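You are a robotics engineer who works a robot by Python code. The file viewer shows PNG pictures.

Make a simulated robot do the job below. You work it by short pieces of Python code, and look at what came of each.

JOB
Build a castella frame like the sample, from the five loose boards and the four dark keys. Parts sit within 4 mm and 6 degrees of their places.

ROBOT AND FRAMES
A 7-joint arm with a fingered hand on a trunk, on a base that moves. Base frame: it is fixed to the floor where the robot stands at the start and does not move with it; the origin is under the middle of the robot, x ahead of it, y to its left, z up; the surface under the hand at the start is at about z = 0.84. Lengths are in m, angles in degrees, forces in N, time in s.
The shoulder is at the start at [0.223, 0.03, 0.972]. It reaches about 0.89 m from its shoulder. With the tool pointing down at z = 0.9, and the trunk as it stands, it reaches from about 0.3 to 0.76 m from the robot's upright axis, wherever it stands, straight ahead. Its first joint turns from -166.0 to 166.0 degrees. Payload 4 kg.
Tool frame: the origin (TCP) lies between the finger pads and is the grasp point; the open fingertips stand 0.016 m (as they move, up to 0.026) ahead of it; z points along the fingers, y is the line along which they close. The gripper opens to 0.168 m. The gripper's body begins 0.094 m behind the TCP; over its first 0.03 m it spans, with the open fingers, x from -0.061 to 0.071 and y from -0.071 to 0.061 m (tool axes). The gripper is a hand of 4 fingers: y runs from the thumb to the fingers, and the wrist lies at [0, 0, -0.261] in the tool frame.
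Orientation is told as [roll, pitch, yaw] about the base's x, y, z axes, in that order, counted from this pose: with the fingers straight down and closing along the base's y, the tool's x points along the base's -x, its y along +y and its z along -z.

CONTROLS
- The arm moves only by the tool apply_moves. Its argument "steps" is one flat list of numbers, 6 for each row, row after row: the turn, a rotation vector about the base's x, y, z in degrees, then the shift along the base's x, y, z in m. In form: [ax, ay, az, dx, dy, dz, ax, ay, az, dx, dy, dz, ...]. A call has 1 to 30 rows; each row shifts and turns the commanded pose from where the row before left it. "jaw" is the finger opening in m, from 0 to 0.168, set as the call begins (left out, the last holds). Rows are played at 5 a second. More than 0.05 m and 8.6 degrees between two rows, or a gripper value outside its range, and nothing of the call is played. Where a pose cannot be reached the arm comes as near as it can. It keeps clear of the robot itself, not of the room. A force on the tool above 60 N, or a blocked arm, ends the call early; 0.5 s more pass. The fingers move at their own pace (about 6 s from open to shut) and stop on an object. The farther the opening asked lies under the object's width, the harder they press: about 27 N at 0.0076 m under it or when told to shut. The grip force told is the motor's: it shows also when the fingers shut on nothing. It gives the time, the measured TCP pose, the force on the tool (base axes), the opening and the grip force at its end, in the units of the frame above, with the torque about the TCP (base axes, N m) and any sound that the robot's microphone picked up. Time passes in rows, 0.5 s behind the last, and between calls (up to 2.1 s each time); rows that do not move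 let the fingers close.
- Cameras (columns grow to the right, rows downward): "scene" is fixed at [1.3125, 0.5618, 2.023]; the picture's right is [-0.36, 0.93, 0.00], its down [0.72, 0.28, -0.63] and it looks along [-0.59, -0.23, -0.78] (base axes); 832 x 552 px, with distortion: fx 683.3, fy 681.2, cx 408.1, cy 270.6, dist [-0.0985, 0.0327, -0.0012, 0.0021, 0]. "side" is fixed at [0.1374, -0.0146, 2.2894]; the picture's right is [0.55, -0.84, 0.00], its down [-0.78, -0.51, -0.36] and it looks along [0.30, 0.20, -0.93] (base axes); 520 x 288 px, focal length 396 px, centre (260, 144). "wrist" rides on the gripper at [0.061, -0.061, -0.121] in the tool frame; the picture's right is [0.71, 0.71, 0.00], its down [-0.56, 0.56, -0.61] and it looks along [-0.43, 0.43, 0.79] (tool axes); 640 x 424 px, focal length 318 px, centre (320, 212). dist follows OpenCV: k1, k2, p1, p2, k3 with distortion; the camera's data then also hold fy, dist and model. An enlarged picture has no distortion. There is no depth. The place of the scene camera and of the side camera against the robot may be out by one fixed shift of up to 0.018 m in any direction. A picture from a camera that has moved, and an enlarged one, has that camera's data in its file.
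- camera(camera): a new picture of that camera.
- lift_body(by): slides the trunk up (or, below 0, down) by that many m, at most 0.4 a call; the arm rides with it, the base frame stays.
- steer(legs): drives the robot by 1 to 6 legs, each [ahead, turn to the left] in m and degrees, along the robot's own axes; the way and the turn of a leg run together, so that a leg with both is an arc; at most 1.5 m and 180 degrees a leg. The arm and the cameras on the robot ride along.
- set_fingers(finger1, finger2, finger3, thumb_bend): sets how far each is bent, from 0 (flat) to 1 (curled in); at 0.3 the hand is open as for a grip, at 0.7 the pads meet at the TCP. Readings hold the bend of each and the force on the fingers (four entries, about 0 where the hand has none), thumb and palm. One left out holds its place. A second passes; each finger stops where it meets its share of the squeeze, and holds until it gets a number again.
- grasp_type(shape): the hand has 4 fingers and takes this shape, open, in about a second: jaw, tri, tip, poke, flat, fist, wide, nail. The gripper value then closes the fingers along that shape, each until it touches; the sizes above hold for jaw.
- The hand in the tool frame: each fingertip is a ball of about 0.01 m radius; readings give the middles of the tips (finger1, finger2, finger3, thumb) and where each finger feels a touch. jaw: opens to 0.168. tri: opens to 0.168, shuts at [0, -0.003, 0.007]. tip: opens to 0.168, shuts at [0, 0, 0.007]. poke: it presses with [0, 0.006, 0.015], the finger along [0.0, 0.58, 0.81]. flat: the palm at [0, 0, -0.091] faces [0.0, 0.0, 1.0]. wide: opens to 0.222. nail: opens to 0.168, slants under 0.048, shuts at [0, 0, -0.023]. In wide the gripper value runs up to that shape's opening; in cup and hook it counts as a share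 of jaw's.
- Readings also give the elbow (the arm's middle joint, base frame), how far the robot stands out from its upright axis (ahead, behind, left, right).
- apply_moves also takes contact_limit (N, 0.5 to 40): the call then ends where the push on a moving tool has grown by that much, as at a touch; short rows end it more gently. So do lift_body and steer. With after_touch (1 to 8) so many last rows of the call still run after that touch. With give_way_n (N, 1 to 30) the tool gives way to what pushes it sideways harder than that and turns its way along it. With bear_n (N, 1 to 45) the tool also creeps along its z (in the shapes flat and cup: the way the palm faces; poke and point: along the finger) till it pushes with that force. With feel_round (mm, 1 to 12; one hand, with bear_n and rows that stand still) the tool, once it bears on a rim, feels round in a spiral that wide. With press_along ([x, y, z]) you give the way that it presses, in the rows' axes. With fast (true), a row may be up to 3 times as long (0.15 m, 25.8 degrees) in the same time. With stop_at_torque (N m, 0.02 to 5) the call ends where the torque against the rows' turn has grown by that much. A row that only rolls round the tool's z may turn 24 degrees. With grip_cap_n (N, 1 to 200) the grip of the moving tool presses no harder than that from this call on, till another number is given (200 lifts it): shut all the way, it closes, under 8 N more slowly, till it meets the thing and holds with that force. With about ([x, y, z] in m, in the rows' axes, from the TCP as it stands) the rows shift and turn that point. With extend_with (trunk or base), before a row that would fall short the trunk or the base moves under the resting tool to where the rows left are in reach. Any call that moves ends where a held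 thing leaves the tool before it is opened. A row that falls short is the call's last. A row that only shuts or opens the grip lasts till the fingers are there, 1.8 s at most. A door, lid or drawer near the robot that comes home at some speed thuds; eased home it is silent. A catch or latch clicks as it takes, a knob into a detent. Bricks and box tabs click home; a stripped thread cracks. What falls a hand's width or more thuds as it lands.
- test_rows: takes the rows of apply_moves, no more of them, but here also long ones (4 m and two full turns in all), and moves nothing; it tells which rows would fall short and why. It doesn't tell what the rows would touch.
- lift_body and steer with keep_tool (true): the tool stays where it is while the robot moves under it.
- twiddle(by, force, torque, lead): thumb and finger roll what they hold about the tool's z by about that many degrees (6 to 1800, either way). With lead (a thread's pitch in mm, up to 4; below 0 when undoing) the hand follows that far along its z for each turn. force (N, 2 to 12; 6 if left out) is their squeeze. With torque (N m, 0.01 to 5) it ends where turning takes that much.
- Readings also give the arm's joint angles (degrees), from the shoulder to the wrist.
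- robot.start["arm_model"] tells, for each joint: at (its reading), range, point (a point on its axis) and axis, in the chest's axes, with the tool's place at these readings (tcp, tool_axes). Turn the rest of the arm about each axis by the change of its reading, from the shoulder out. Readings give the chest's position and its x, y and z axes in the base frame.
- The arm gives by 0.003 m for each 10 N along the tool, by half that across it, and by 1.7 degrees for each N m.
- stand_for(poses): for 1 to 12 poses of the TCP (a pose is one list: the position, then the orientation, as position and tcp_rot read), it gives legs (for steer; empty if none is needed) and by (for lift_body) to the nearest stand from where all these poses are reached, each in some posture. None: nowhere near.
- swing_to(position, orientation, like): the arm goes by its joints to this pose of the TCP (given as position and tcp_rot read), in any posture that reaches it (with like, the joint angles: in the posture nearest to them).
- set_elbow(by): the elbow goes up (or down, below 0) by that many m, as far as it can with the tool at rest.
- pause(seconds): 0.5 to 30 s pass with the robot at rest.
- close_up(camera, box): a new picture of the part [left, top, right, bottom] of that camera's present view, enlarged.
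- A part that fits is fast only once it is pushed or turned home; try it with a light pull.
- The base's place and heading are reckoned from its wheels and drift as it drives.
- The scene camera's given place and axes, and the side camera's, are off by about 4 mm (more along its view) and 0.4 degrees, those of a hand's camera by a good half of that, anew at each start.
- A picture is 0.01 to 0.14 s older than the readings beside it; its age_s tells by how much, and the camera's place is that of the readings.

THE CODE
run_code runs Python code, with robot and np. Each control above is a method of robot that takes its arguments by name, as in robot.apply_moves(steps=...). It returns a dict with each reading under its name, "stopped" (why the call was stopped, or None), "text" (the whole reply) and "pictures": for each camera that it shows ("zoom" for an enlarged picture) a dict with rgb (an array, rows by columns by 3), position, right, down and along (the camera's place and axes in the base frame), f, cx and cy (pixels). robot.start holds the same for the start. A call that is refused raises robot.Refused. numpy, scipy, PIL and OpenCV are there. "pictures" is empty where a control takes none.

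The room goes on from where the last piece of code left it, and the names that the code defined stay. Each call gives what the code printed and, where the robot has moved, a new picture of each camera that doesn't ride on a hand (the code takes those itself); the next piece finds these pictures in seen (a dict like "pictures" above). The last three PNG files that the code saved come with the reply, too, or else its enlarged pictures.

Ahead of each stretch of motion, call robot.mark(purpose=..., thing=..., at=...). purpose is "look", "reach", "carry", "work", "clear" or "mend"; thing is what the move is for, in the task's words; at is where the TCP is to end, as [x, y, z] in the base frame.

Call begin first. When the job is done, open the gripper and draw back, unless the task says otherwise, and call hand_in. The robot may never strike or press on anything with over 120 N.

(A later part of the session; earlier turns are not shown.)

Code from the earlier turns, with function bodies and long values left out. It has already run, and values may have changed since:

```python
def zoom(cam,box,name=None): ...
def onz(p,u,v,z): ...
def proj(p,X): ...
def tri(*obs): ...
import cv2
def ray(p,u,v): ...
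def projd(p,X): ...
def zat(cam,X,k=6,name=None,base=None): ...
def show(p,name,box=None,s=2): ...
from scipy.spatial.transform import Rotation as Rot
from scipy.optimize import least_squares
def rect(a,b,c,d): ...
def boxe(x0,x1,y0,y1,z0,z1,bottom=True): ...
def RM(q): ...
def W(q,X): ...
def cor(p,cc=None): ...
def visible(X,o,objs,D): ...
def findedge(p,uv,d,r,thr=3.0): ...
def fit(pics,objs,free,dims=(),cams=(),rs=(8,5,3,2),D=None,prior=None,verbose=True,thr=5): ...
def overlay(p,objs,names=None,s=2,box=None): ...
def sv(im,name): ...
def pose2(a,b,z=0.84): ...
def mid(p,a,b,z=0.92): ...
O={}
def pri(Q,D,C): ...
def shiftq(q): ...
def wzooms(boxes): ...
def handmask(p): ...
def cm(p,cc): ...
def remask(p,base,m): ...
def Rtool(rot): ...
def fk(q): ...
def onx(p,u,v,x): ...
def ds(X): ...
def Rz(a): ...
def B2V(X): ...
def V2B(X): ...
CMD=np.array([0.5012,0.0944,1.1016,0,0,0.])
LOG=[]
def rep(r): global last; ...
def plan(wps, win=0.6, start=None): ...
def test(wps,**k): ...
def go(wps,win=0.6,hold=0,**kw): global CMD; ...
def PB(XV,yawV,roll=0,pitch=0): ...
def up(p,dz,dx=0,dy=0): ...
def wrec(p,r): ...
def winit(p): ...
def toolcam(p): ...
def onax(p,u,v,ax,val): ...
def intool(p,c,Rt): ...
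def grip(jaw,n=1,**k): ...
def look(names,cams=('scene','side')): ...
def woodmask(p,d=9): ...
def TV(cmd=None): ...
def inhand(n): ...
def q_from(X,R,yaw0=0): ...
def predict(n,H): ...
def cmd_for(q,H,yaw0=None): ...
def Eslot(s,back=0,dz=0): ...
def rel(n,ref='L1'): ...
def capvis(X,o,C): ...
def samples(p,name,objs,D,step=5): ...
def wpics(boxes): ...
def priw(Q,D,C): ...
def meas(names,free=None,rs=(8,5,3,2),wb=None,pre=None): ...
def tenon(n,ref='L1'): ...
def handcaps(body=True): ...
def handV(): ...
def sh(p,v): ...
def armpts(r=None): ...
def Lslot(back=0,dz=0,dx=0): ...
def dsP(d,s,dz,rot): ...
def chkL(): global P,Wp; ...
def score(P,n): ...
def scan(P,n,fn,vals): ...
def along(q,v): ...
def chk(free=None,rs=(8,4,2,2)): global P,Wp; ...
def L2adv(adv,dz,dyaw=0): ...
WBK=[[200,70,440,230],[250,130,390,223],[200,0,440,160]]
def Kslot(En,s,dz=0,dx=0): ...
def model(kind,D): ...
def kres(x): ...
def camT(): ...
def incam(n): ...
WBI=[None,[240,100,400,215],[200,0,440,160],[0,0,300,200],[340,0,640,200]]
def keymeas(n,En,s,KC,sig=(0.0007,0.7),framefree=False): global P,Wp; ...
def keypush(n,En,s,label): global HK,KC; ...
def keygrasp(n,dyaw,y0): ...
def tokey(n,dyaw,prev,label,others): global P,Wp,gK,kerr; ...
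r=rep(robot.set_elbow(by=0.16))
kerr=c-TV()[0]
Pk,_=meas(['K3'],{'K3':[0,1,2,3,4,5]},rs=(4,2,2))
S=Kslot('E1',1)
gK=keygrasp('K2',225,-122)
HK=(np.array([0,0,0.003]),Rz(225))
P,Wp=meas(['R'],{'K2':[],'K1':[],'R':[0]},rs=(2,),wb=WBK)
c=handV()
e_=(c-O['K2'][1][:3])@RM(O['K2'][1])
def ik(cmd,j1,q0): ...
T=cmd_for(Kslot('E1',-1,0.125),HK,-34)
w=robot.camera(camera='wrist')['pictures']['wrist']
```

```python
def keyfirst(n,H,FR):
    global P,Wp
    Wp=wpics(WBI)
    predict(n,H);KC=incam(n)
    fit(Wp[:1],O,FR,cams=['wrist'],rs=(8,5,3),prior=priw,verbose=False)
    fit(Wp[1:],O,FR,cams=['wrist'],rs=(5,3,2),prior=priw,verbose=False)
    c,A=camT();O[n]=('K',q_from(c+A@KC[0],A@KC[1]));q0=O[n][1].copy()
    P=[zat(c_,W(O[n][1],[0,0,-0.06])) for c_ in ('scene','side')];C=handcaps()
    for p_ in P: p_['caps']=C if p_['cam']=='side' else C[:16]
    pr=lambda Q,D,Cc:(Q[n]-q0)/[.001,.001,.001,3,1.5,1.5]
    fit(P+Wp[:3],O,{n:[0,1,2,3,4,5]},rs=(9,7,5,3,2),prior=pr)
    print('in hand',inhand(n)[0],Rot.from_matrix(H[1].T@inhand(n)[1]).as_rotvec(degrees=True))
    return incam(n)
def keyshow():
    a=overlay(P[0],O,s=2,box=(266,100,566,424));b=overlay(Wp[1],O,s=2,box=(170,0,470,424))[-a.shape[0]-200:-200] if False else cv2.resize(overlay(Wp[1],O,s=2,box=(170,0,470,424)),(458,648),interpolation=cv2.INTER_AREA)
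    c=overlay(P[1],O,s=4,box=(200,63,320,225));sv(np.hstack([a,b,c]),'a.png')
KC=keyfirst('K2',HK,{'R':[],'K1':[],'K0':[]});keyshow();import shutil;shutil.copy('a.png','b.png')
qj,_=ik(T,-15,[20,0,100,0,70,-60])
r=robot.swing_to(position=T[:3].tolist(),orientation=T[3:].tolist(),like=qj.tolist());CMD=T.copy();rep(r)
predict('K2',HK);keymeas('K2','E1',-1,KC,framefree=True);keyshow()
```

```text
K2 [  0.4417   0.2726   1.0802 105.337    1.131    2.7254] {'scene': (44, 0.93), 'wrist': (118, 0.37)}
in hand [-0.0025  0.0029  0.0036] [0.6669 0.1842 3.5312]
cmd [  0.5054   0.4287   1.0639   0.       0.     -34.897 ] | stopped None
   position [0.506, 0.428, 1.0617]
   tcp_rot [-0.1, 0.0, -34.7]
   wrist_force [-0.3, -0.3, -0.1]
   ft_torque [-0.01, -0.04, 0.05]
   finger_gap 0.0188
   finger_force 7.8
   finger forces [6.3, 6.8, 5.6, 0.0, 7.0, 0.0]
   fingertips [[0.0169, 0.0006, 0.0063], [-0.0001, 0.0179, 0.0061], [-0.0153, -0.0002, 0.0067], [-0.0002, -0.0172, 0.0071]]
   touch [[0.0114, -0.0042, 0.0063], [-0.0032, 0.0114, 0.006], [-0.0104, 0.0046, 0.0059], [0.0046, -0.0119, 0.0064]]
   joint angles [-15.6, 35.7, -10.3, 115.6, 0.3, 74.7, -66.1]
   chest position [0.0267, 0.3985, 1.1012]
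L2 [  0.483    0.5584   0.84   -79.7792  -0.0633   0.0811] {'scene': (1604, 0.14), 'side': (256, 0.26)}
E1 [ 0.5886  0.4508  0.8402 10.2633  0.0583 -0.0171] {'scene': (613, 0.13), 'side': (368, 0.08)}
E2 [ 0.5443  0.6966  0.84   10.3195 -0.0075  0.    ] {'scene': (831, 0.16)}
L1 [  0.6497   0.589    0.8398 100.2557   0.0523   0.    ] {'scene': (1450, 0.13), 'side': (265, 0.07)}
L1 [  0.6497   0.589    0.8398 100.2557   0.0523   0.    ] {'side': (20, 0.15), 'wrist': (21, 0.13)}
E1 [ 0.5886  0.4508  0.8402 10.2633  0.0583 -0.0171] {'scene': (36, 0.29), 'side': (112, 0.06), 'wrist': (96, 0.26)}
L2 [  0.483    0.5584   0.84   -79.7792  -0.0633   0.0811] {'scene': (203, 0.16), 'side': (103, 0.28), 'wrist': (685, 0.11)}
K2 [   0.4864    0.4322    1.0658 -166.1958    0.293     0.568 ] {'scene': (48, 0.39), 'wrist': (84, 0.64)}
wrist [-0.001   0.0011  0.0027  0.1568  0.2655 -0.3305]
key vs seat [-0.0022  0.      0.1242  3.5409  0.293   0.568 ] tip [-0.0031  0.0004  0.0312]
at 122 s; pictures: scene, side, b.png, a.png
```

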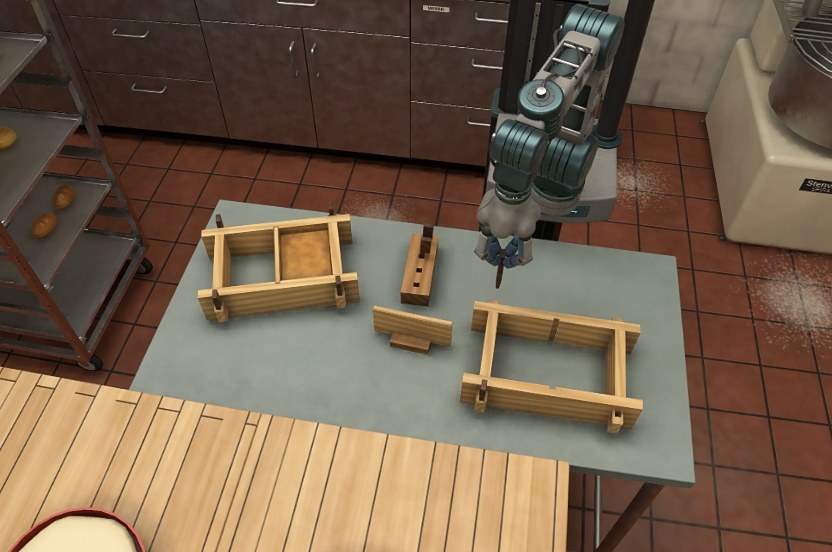

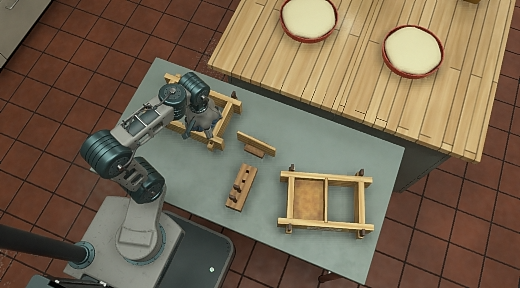

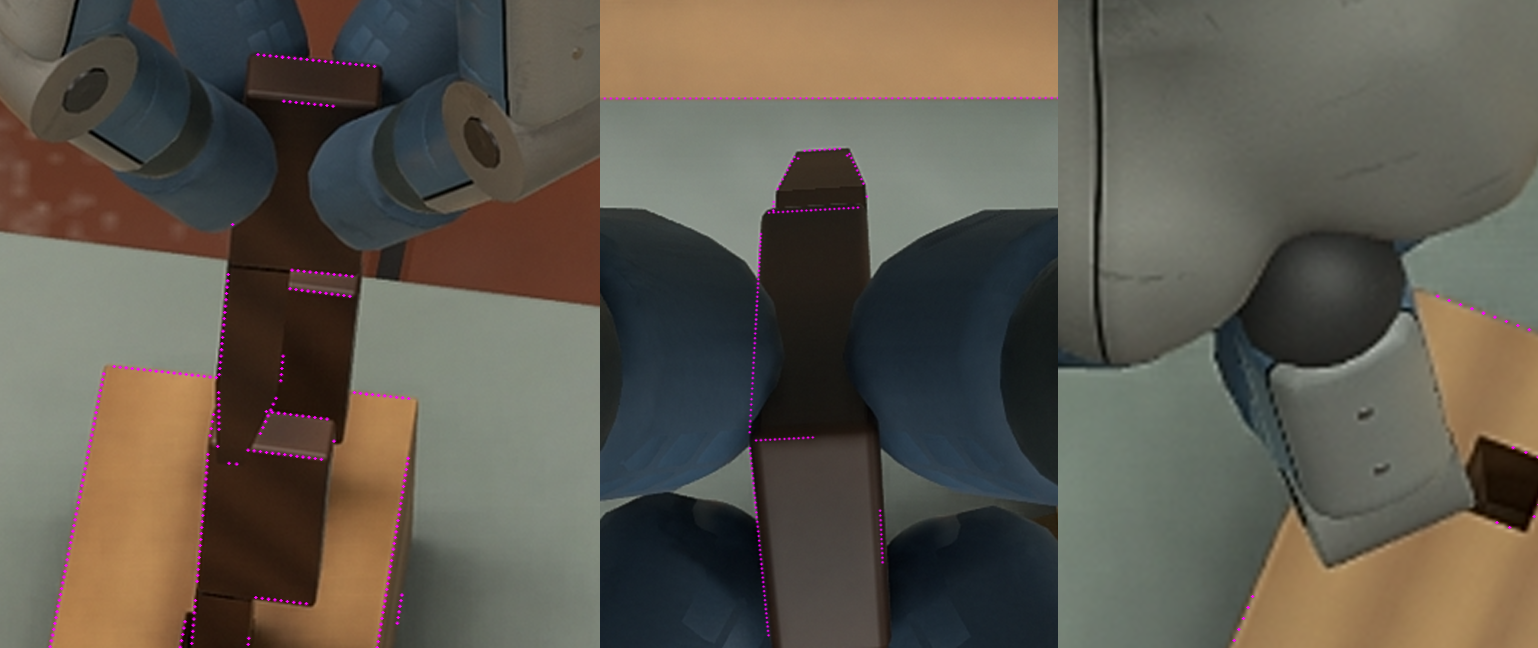

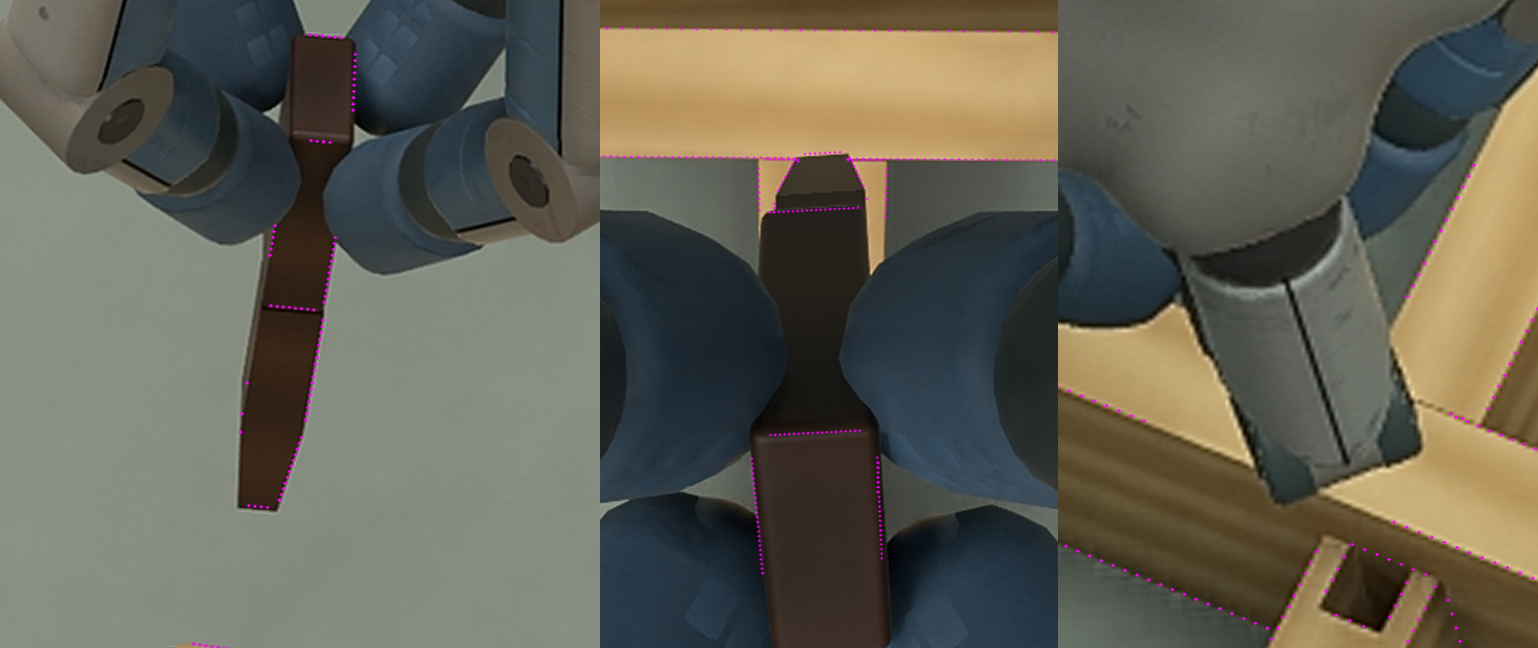

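```python
def keylower(n,En,s):
    global KC,HK
    KC=incam(n);HK=inhand(n)
    wp=[(cmd_for(Kslot(En,s,0.084,0.0014),HK),0.05,10),(cmd_for(Kslot(En,s,0.053,0.0007),HK),0.04)]
    rows,Q=plan(wp+[(cmd_for(Kslot(En,s,-0.003),HK),0.05)],0.4);t=robot.test_rows(steps=rows.ravel().tolist())['text'].split('\n')[0]
    assert t.startswith('every'),t
    go(wp,win=0.4)
    predict(n,HK);keymeas(n,En,s,KC);keyshow()
keylower('K2','E1',-1)
```

```text
cmd [  0.5025   0.4284   0.9927  -0.2317   0.5956 -38.4376] | stopped None
   position [0.503, 0.4279, 0.9926]
   tcp_rot [-0.1, 0.3, -38.2]
   wrist_force [-0.4, 0.1, -0.9]
   ft_torque [0.01, -0.01, -0.05]
   finger_gap 0.0188
   finger_force 7.8
   finger forces [6.5, 6.9, 5.9, 0.0, 7.2, 0.0]
   fingertips [[0.0169, 0.0006, 0.0063], [-0.0001, 0.0179, 0.0061], [-0.0153, -0.0002, 0.0067], [-0.0002, -0.0172, 0.0071]]
   touch [[0.0107, -0.0055, 0.0059], [-0.0034, 0.0119, 0.0066], [-0.01, 0.0051, 0.0063], [0.0043, -0.0125, 0.0062]]
   joint angles [-16.2, 36.9, -6.2, 126.1, 0.0, 60.4, -63.0]
   joints allow a turn about the tool's z of [240.0, -120.0]
   chest position [0.0267, 0.3985, 1.1012]
L1 [  0.6497   0.589    0.8398 100.2557   0.0523   0.    ] {}
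E1 [ 0.5886  0.4508  0.8402 10.2633  0.0583 -0.0171] {'scene': (83, 0.24), 'side': (42, 0.06), 'wrist': (149, 0.22)}
L2 [  0.483    0.5584   0.84   -79.7792  -0.0633   0.0811] {'scene': (342, 0.21), 'side': (58, 0.21), 'wrist': (344, 0.12)}
K2 [   0.4835    0.4319    0.9955 -169.5782    0.291     0.0009] {'scene': (43, 0.45), 'wrist': (85, 0.42)}
wrist [-0.0002  0.0006  0.0019 -0.2314 -0.0017 -0.4175]
key vs seat [ 0.0007 -0.0002  0.0539  0.1585  0.291   0.0009] tip [ 0.0007  0.0003 -0.0391]
at 125 s; pictures: scene, side, a.png
```

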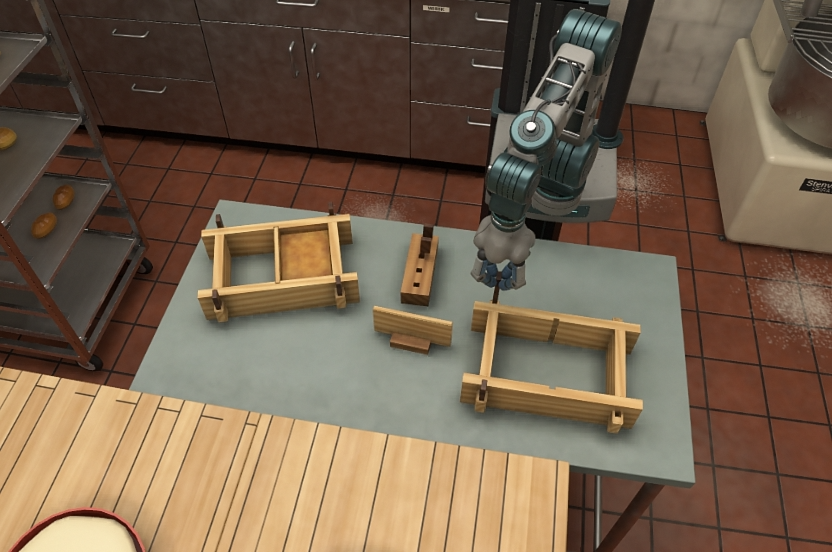

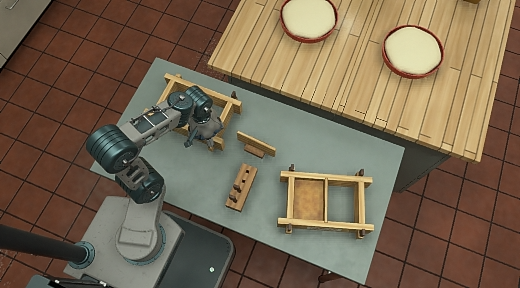

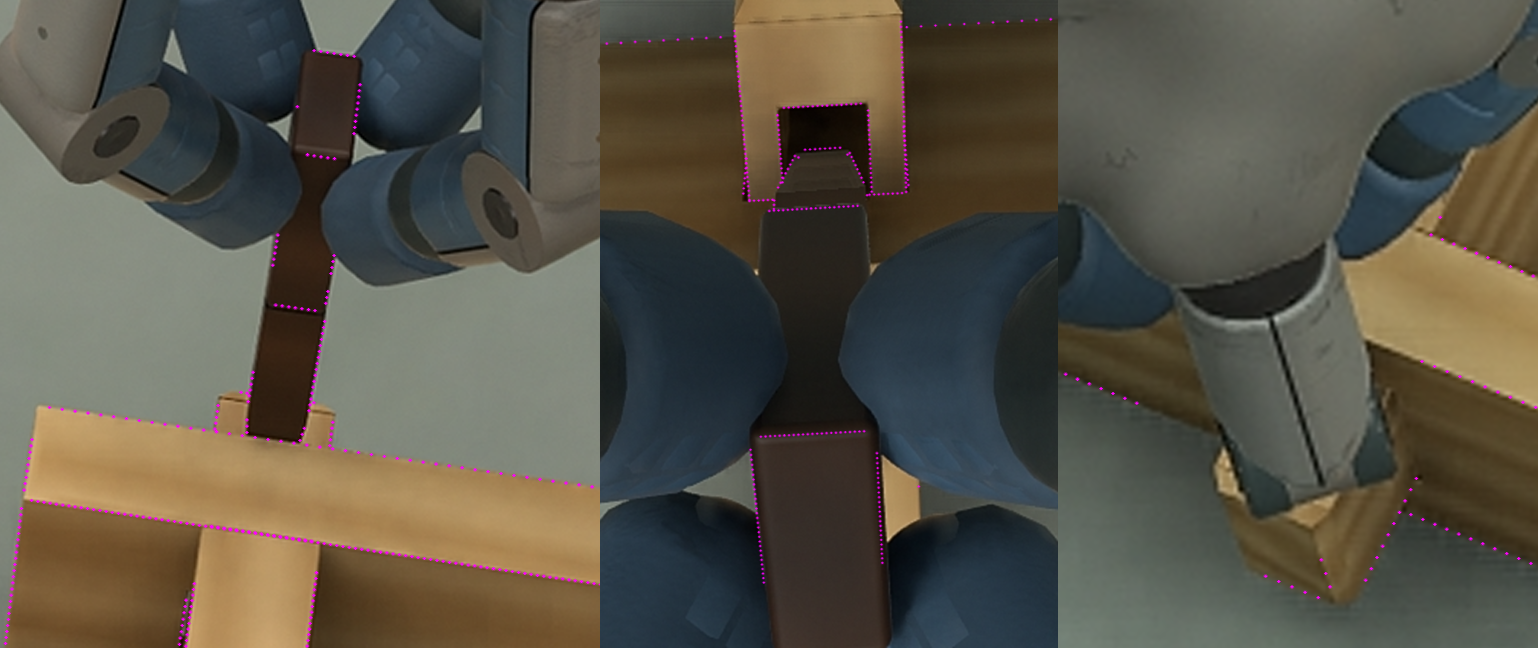

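```python
def keypush(n,En,s,label):
    global HK,KC
    KC=incam(n);HK=inhand(n)
    wp=[(cmd_for(Kslot(En,s,0.04,0.0003),HK),0.022),(cmd_for(Kslot(En,s,0.003,0.0002),HK),0.024),(cmd_for(Kslot(En,s,-0.0033,0.0002),HK),0.01)]
    rows,Q=plan(wp,0.4);t=robot.test_rows(steps=rows.ravel().tolist())['text'].split('\n')[0];print(t)
    assert t.startswith('every')
    robot.mark(purpose='work',thing=label+' home in its hole',at=wp[-1][0][:3].tolist())
    go(wp,win=0.4,hold=2,contact_limit=7)
    predict(n,HK);keymeas(n,En,s,KC,sig=(0.002,1.5));keyshow()
keypush('K2','E1',-1,'second key')
```

```text
every row is in reach
clock: 129.0
position: [0.5035, 0.4289, 0.9381]
tcp_rot: [0.1, 0.7, -38.8]
wrist_force: [0.8, -0.4, 1.9]
ft_torque: [0.0, 0.01, 0.01]
finger_gap: 0.0192
finger_force: 8.2
shape: jaw
bend: [0.67, 0.66, 0.67, 0.65]
finger forces: [7.6, 7.2, 6.2, 0.0, 8.3, 0.0]
fingertips: [[0.0169, 0.0006, 0.0063], [-0.0001, 0.0179, 0.0061], [-0.0153, -0.0002, 0.0067], [-0.0002, -0.0172, 0.0071]]
touch: [[0.0111, -0.0058, 0.0061], [-0.0032, 0.0105, 0.0063], [-0.0105, 0.0053, 0.0063], [0.0035, -0.0121, 0.0059]]
joint angles: [-15.7, 36.7, 0.3, 131.3, -0.6, 49.0, -62.2]
elbow: [0.2724, 0.4737, 1.3611]
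joints allow a turn about the tool's z of: [240.0, -120.0]
trunk travel left (down, up): [-0.585, 0.005]
robot x, y, heading: [0.0254, 0.3963, 9.8]
stands out: [0.536, 0.259, 0.267, 0.267]
chest position: [0.0266, 0.3985, 1.1012]
chest axes: [[0.9861, 0.1659, 0.0001], [-0.1659, 0.9861, -0.0001], [-0.0001, 0.0001, 1.0]]
stopped in row 18: the force on the tool changed by as much as was asked; the commanded pose now lies on the row's line, as far along as the tool got
cmd [  0.5035   0.4289   0.9381   0.1      0.7    -38.8   ] | stopped stopped in row 18: the force on the tool changed by as much as was asked; the commanded pose now lies on the row's line, as far along as the tool got
   position [0.5035, 0.4289, 0.9381]
   tcp_rot [0.1, 0.7, -38.8]
   wrist_force [0.8, -0.4, 1.9]
   ft_torque [0.0, 0.01, 0.01]
   finger_gap 0.0192
   finger_force 8.2
   finger forces [7.6, 7.2, 6.2, 0.0, 8.3, 0.0]
   fingertips [[0.0169, 0.0006, 0.0063], [-0.0001, 0.0179, 0.0061], [-0.0153, -0.0002, 0.0067], [-0.0002, -0.0172, 0.0071]]
   touch [[0.0111, -0.0058, 0.0061], [-0.0032, 0.0105, 0.0063], [-0.0105, 0.0053, 0.0063], [0.0035, -0.0121, 0.0059]]
   joint angles [-15.7, 36.7, 0.3, 131.3, -0.6, 49.0, -62.2]
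   joints allow a turn about the tool's z of [240.0, -120.0]
   chest position [0.0266, 0.3985, 1.1012]
   stopped in row 18 the force on the tool changed by as much as was asked; the commanded pose now lies on the row's line, as far along as the tool got
L1 [  0.6497   0.589    0.8398 100.2557   0.0523   0.    ] {}
E1 [ 0.5886  0.4508  0.8402 10.2633  0.0583 -0.0171] {'scene': (111, 0.2), 'side': (8, 0.07), 'wrist': (78, 0.29)}
L2 [  0.483    0.5584   0.84   -79.7792  -0.0633   0.0811] {'scene': (335, 0.19), 'side': (36, 0.17), 'wrist': (103, 0.11)}
K2 [   0.4843    0.4319    0.9414 -169.5936   -0.3069   -1.0006] {'scene': (14, 0.53), 'wrist': (68, 0.24)}
wrist [-0.0017  0.0012  0.0012 -0.0091  0.4174 -0.1388]
key vs seat [-0.0001 -0.     -0.0002  0.1431 -0.3069 -1.0006] tip [ 0.0015 -0.0005 -0.0932]
at 129 s; pictures: scene, side, a.png
```

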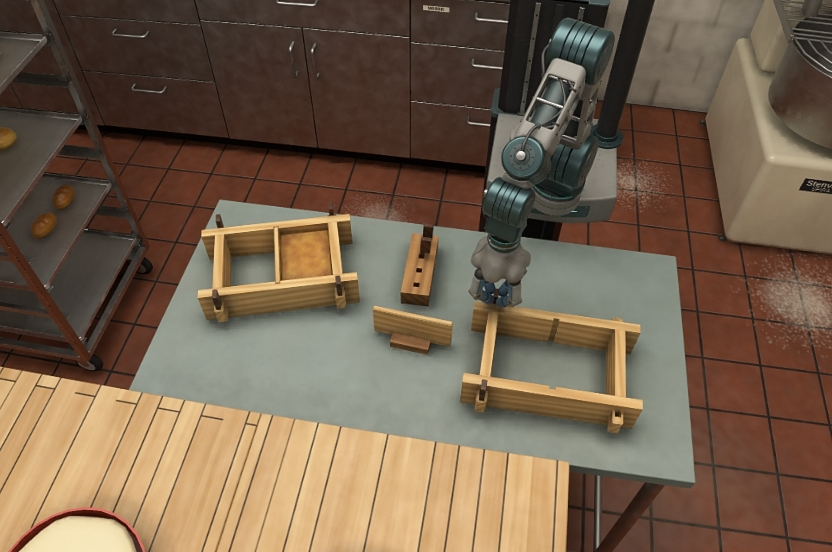

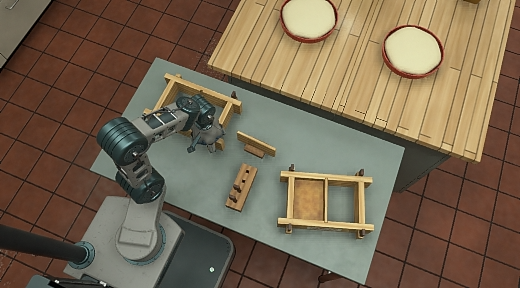

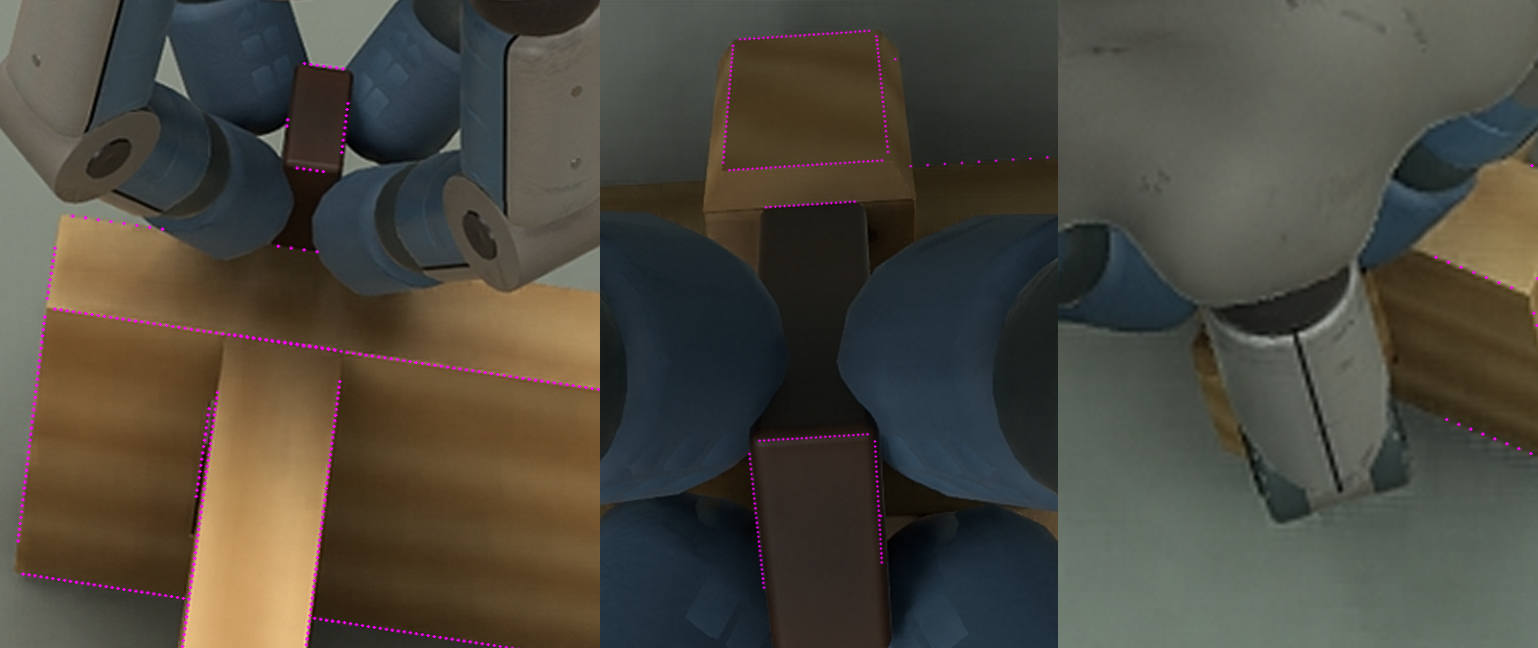

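```python
def rep(r):
    global last
    last=r;LOG.append((CMD.copy(),{k:v for k,v in r.items() if k!='pictures'}))
    print('cmd',CMD,'| stopped',r['stopped'])
    print('  ',{k:r[k] for k in r if k in ('position','tcp_rot','wrist_force','finger_gap','finger forces','joint angles') or (k not in robot.start and k!='touch' and not k.startswith('joints allow'))})
    return r
tokey('K1',135,'second key','third key',['K0'])
```

```text
cmd [  0.5035   0.4289   0.9381   0.1      0.7    -38.8   ] | stopped None
   {'position': [0.5035, 0.4277, 0.9379], 'tcp_rot': [0.1, 0.7, -38.8], 'wrist_force': [0.2, -0.2, 1.0], 'mean force': [0.11, 0.06, 1.02], 'finger_gap': 0.0386, 'finger forces': [0.1, 0.1, 0.0, 0.0, 0.0, 0.0], 'joint angles': [-15.7, 36.7, 0.3, 131.4, -0.6, 48.9, -62.2]}
K1 [  0.3963   0.2516   0.9391 103.5401   0.5558   2.6034] {'scene': (100, 0.22), 'side': (54, 0.36)}
R [ 0.4176  0.2464  0.8398 12.3397  0.      0.    ] {'scene': (596, 0.11), 'side': (406, 0.12)}
15 every row is in reach
cmd [  0.4155   0.2496   0.9644  -2.0535  -1.6286 -32.7378] | stopped None
   {'position': [0.4151, 0.2489, 0.9643], 'tcp_rot': [-2.1, -1.6, -32.8], 'wrist_force': [0.6, -0.6, -0.4], 'finger_gap': 0.0377, 'finger forces': [0.0, 0.0, 0.0, 0.0, 0.0, 0.0], 'joint angles': [9.1, 41.8, -14.4, 140.3, 3.2, 52.3, -101.2]}
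L2 [  0.483    0.5584   0.84   -79.7596  -0.0706   0.0811] {'scene': (1603, 0.16), 'side': (665, 0.39)}
E1 [ 0.5886  0.4508  0.8402 10.2605  0.0583 -0.0171] {'scene': (605, 0.12), 'side': (383, 0.06)}
E2 [ 0.5442  0.6966  0.84   10.3131 -0.0075  0.    ] {'scene': (837, 0.16), 'side': (481, 0.1)}
L1 [  0.6497   0.589    0.8398 100.2688   0.0526   0.    ] {'scene': (1451, 0.13), 'side': (990, 0.07)}
L2 in L1 [ -0.0004   0.1695   0.0001 179.9717  -0.0179   0.0811]
E1 tip in L2 [ 0.1247 -0.0352  0.0403] 90.02003377958553 in L1 [ -0.1251   0.0848   0.0003 -90.0084]
E2 tip in L2 [-0.125  -0.0352  0.0397] 90.07261661571526 in L1 [  0.1247   0.0847   0.0001 -89.9558]
K0 [  0.3573   0.2432   0.9391 103.5101   0.7954   2.7635] {'scene': (56, 0.3), 'side': (51, 0.41), 'wrist': (126, 0.57)}
K1 [  0.3963   0.2517   0.9391 102.643    0.5558   2.6034] {'scene': (86, 0.31), 'wrist': (166, 0.24)}
R [ 0.4176  0.2464  0.8398 12.3397  0.      0.    ] {'scene': (526, 0.16), 'side': (241, 0.1), 'wrist': (331, 0.16)}
wrist [-0.003   0.0035  0.0033  0.5573  0.1502 -0.3145]
hand err [ 0.0041 -0.0018 -0.0011] [-0.2085  0.5425  0.3671]
hand in key [-0.0027 -0.0021  0.0238]
at 133 s; pictures: scene, side, a.png
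```

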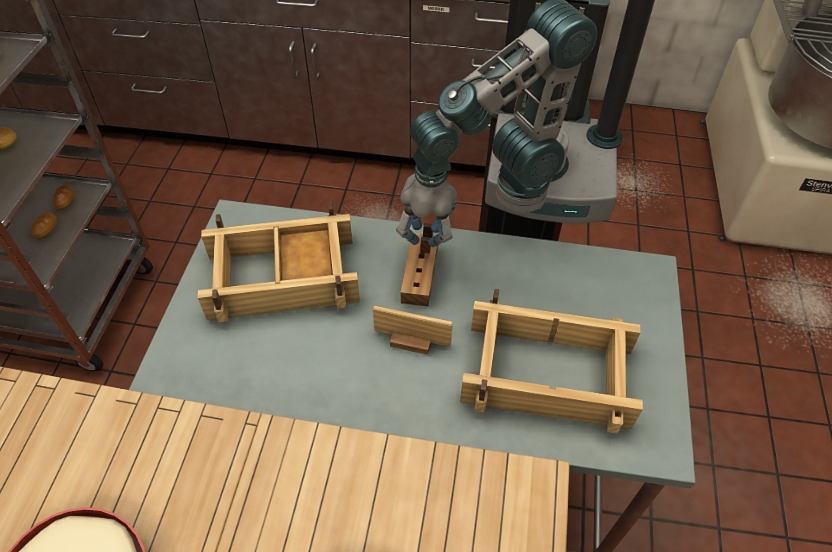

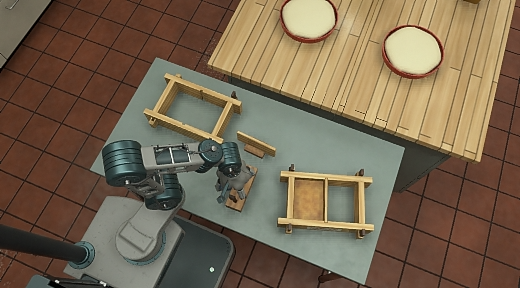

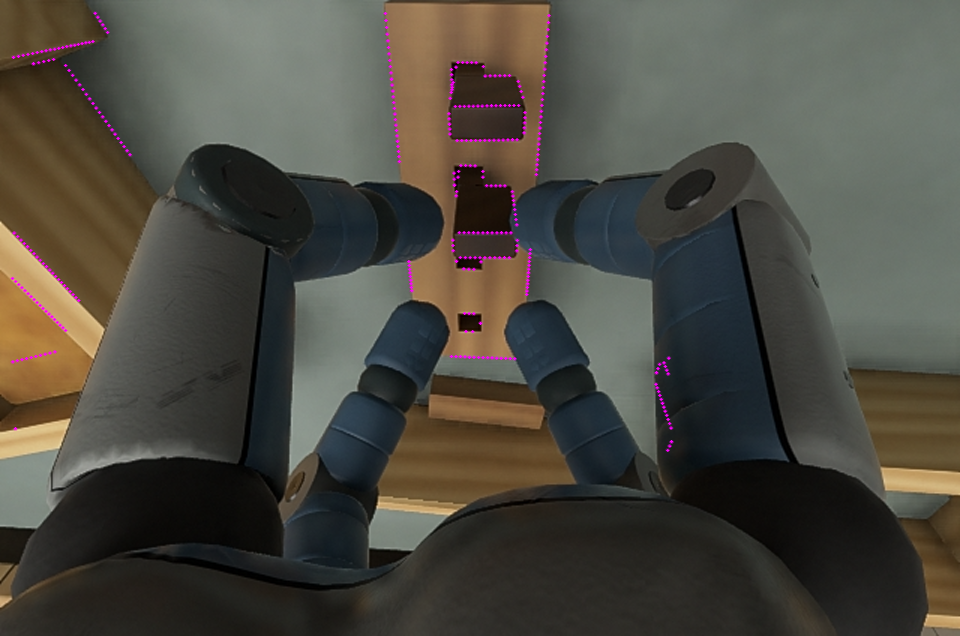

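```python
def keypick(n,dyaw,En,s,y1,label,others):
    global P,Wp,HK,gK,T
    gK=keygrasp(n,dyaw,102.4-dyaw);gK[:3]-=kerr;gK[5]-=0.3
    HK=(np.array([0,0,0.003]),Rz(dyaw))
    T=cmd_for(Kslot(En,s,0.10,0.001),HK,y1);T[:3]-=[0.0015,0,0]
    wp=[(up(gK,0.045,0,0.001),0.05),(up(gK,0.128,0.003,0.006),0.12),(up(T,0.012),0.19,42),(T,0.06)]
    rows,Q=plan([(gK,0.1)]+[(w_[0],0.2,42) for w_ in wp]+[(up(T,-0.103),0.1)],0.2);t=robot.test_rows(steps=rows.ravel().tolist())['text'].split('\n')[0]
    assert t.startswith('every'),t
    go([(gK,0.035)])
    P,Wp=meas(['R'],dict({k:[] for k in others+[n]},R=[0]),rs=(2,),wb=WBK)
    c=handV();e_=(c-O[n][1][:3])@RM(O[n][1]);print('hand in key',e_)
    assert np.abs(e_-[0,0,-0.003]).max()<0.0025
    grip(0.0,grip_cap_n=8)
    assert min(np.array(last['finger forces'])[[0,1,2,4]])>2
    robot.mark(purpose='carry',thing=label,at=up(T,-0.1)[:3].tolist())
    go(wp)
keypick('K1',135,'E2',1,-124,'third key',['K0'])
meas(['L2','E1','E2','L1'],{k:[0,1,3] for k in ['L2','E1','E2','L1']},rs=(6,3,2))
KC=keyfirst('K1',HK,{'L1':[],'E2':[],'L2':[]});keymeas('K1','E2',1,KC);keyshow()
```

```text
cmd [  0.4129   0.2505   0.9375  -2.0535  -1.6286 -33.0378] | stopped None
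   {'position': [0.4133, 0.2493, 0.9378], 'tcp_rot': [-2.1, -1.6, -32.8], 'wrist_force': [0.2, 1.1, 0.8], 'finger_gap': 0.0377, 'finger forces': [0.0, 0.0, 0.0, 0.0, 0.1, 0.0], 'joint angles': [0.6, 54.7, -7.3, 139.7, 2.6, 45.6, -104.9]}
K0 [  0.3573   0.2432   0.9391 103.5101   0.7954   2.7635] {'scene': (11, 0.08), 'side': (18, 0.44), 'wrist': (193, 0.63)}
K1 [  0.3963   0.2517   0.9391 102.643    0.5558   2.6034] {'scene': (39, 0.19), 'wrist': (282, 0.31)}
R [ 0.4176  0.2464  0.8398 12.3397  0.      0.    ] {'scene': (272, 0.15), 'side': (92, 0.09), 'wrist': (331, 0.24)}
wrist [-0.0029  0.0026  0.0023  0.1071  0.3921 -0.512 ]
hand err [ 0.0036 -0.0013 -0.0003] [-0.0447  0.1321  0.6911]
hand in key [ 0.0006  0.0003 -0.0022]
cmd [  0.4129   0.2505   0.9375  -2.0535  -1.6286 -33.0378] | stopped None
   {'position': [0.4133, 0.2494, 0.9379], 'tcp_rot': [-2.1, -1.6, -32.8], 'wrist_force': [0.4, 0.7, -0.3], 'mean force': [0.03, 0.25, 0.02], 'finger_gap': 0.0205, 'finger forces': [6.4, 6.3, 5.5, 0.0, 6.1, 0.0], 'joint angles': [0.7, 54.7, -7.3, 139.8, 2.6, 45.6, -104.9]}
cmd [   0.6699    0.7121    1.0389    0.        0.     -124.8471] | stopped None
   {'position': [0.6694, 0.711, 1.0376], 'tcp_rot': [-0.2, -0.1, -125.0], 'wrist_force': [0.6, 0.1, -0.2], 'finger_gap': 0.02, 'finger forces': [6.5, 6.3, 6.0, 0.0, 6.5, 0.0], 'joint angles': [-32.5, 19.4, 46.4, 41.9, 1.6, 91.8, 56.0]}
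L2 [  0.483    0.5584   0.84   -79.7716  -0.0706   0.0811] {'scene': (1417, 0.16), 'side': (820, 0.35)}
E1 [ 0.5886  0.4508  0.8402 10.2649  0.0583 -0.0171] {'scene': (613, 0.14), 'side': (433, 0.08)}
E2 [ 0.5442  0.6966  0.84   10.3113 -0.0075  0.    ] {'scene': (461, 0.18), 'side': (420, 0.09)}
L1 [  0.6497   0.589    0.8398 100.2665   0.0526   0.    ] {'scene': (1434, 0.13), 'side': (990, 0.08)}
K1 [ 0.6477  0.7171  1.0397  8.4065 -0.5085  0.4449] {'scene': (48, 0.38), 'side': (9, 0.06), 'wrist': (138, 0.13)}
in hand [-0.001  -0.001   0.0011] [-0.5011  0.4533 -1.9046]
L1 [  0.6497   0.589    0.8398 100.2665   0.0526   0.    ] {'scene': (260, 0.16), 'side': (100, 0.1), 'wrist': (193, 0.22)}
E2 [ 0.5442  0.6966  0.84   10.3113 -0.0075  0.    ] {'scene': (166, 0.13), 'side': (40, 0.08), 'wrist': (522, 0.14)}
L2 [  0.483    0.5584   0.84   -79.7716  -0.0706   0.0811] {'wrist': (157, 0.08)}
K1 [ 0.6477  0.7171  1.0397  8.371  -0.5081  0.418 ] {'scene': (46, 0.33), 'side': (9, 0.07), 'wrist': (122, 0.13)}
wrist [ 0.0004 -0.0022  0.0003 -0.0001  0.2324 -0.2324]
key vs seat [-0.0005  0.0017  0.0981 -1.9403 -0.5081  0.418 ] tip [-0.0012  0.0009  0.0051]
at 143 s; pictures: scene, side, a.png
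```

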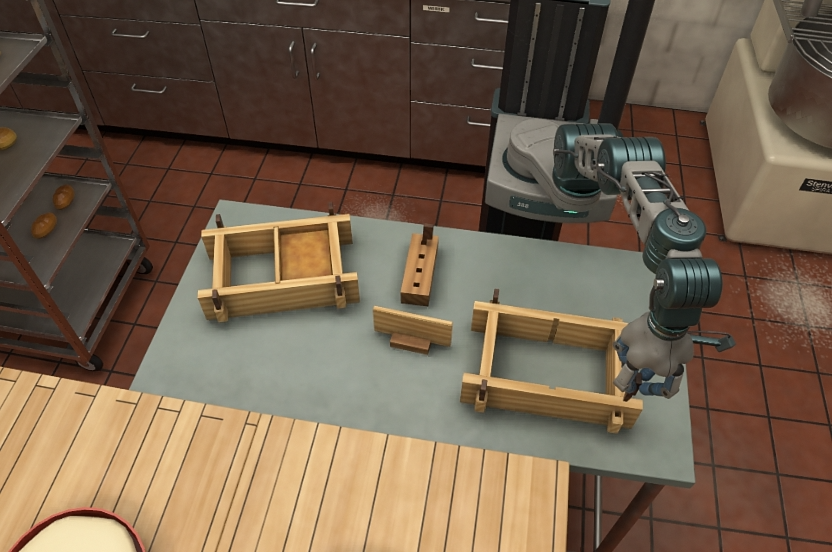

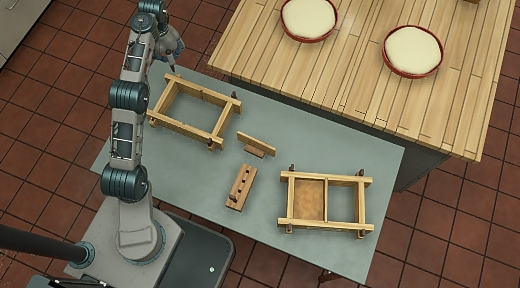

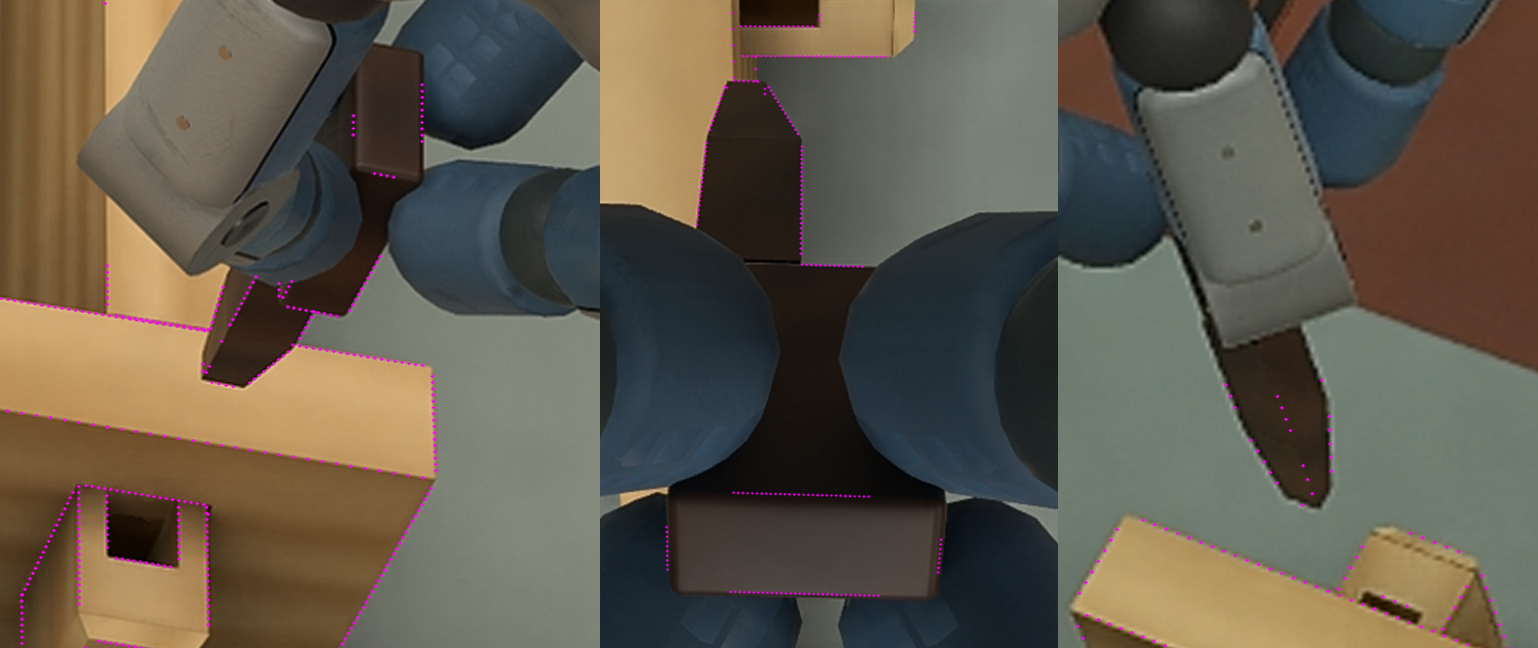

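```python
def keyok(n,En,s):
    S=Kslot(En,s);tp=(W(O[n][1],[0,0,-0.093])-S[:3])@RM(S);return abs(tp[0]-0.0005)<0.0012 and abs(tp[1])<0.0012
keylower('K1','E2',1)
if keyok('K1','E2',1): keypush('K1','E2',1,'third key')
```

```text
cmd [   0.6714    0.7107    0.9937   -0.0415    0.6566 -122.9089] | stopped None
   {'position': [0.6725, 0.7099, 0.9934], 'tcp_rot': [0.0, 0.7, -123.1], 'wrist_force': [-0.6, 0.0, -0.2], 'finger_gap': 0.0202, 'finger forces': [6.9, 6.5, 6.0, 0.0, 6.3, 0.0], 'joint angles': [-35.2, 23.8, 45.6, 52.6, -2.6, 81.2, 56.5]}
L1 [  0.6497   0.589    0.8398 100.2665   0.0526   0.    ] {'scene': (203, 0.25), 'side': (143, 0.11), 'wrist': (226, 0.2)}
E2 [ 0.5442  0.6966  0.84   10.3113 -0.0075  0.    ] {'scene': (101, 0.33), 'side': (54, 0.08), 'wrist': (486, 0.16)}
L2 [  0.483    0.5584   0.84   -79.7716  -0.0706   0.0811] {'wrist': (132, 0.14)}
K1 [ 0.6498  0.7155  0.995  10.0761  0.8395 -0.5188] {'scene': (40, 0.49), 'side': (7, 0.05), 'wrist': (124, 0.21)}
wrist [ 0.0009 -0.0019  0.0003 -0.052   0.2614 -0.0603]
key vs seat [ 0.0014 -0.0003  0.0534 -0.2352  0.8395 -0.5188] tip [ 0.0022  0.001  -0.0396]
at 145 s; pictures: scene, side, a.png
```

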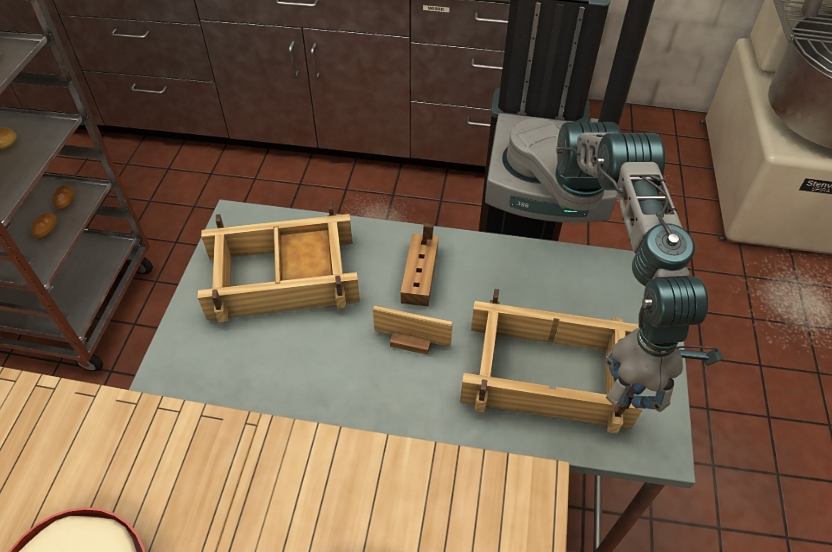

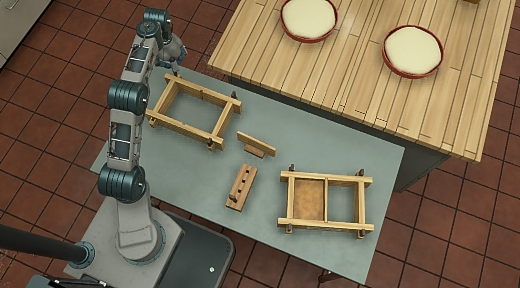

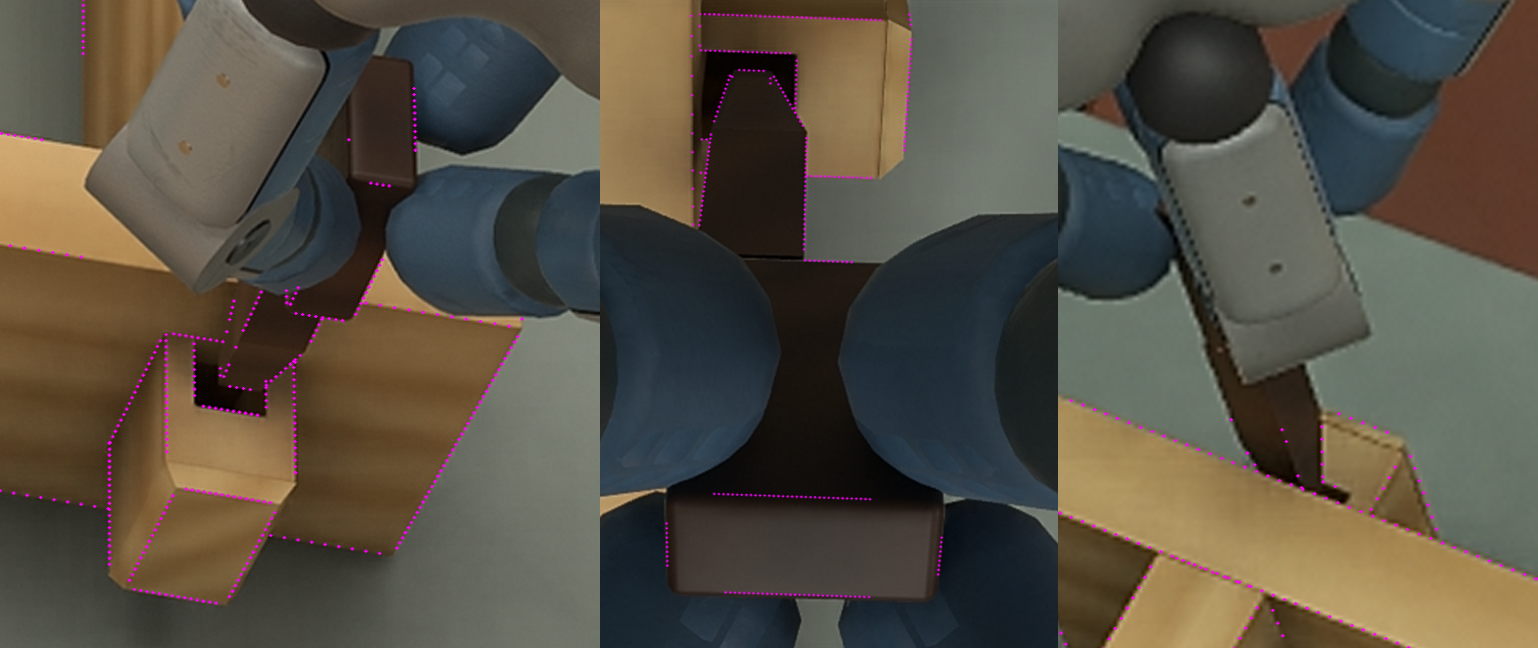

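```python
_go=go
def go(*a,**k):
    import io,contextlib
    b=io.StringIO()
    with contextlib.redirect_stdout(b): r=_go(*a,**k)
    print('\n'.join(b.getvalue().strip().split('\n')[-2:]));return r
keypush('K1','E2',1,'third key')
```

```text
every row is in reach
cmd [   0.6702    0.7108    0.937     0.1487   -0.3117 -122.6769] | stopped None
   {'position': [0.6712, 0.7103, 0.9384], 'tcp_rot': [0.2, 0.1, -122.5], 'wrist_force': [1.4, -0.2, 4.0], 'mean force': [1.09, 0.02, 3.69], 'finger_gap': 0.0217, 'finger forces': [7.5, 7.0, 6.9, 0.0, 7.1, 0.0], 'joint angles': [-37.0, 25.5, 48.1, 59.2, 0.3, 72.5, 53.3]}
L1 [  0.6497   0.589    0.8398 100.2665   0.0526   0.    ] {'scene': (186, 0.24), 'side': (186, 0.3), 'wrist': (248, 0.24)}
E2 [ 0.5442  0.6966  0.84   10.3113 -0.0075  0.    ] {'scene': (43, 0.6), 'side': (75, 0.08), 'wrist': (324, 0.17)}
L2 [  0.483    0.5584   0.84   -79.7716  -0.0706   0.0811] {'wrist': (20, 0.37)}
K1 [ 0.6484  0.7151  0.9403 10.2038 -0.0966  0.9149] {'scene': (22, 0.63), 'wrist': (52, 0.14)}
wrist [ 0.     -0.     -0.0004  0.2496  0.4589 -0.1192]
key vs seat [-0.0001 -0.0005 -0.0013 -0.1075 -0.0966  0.9149] tip [-0.0016 -0.0006 -0.0943]
at 149 s; pictures: scene, side, a.png
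```

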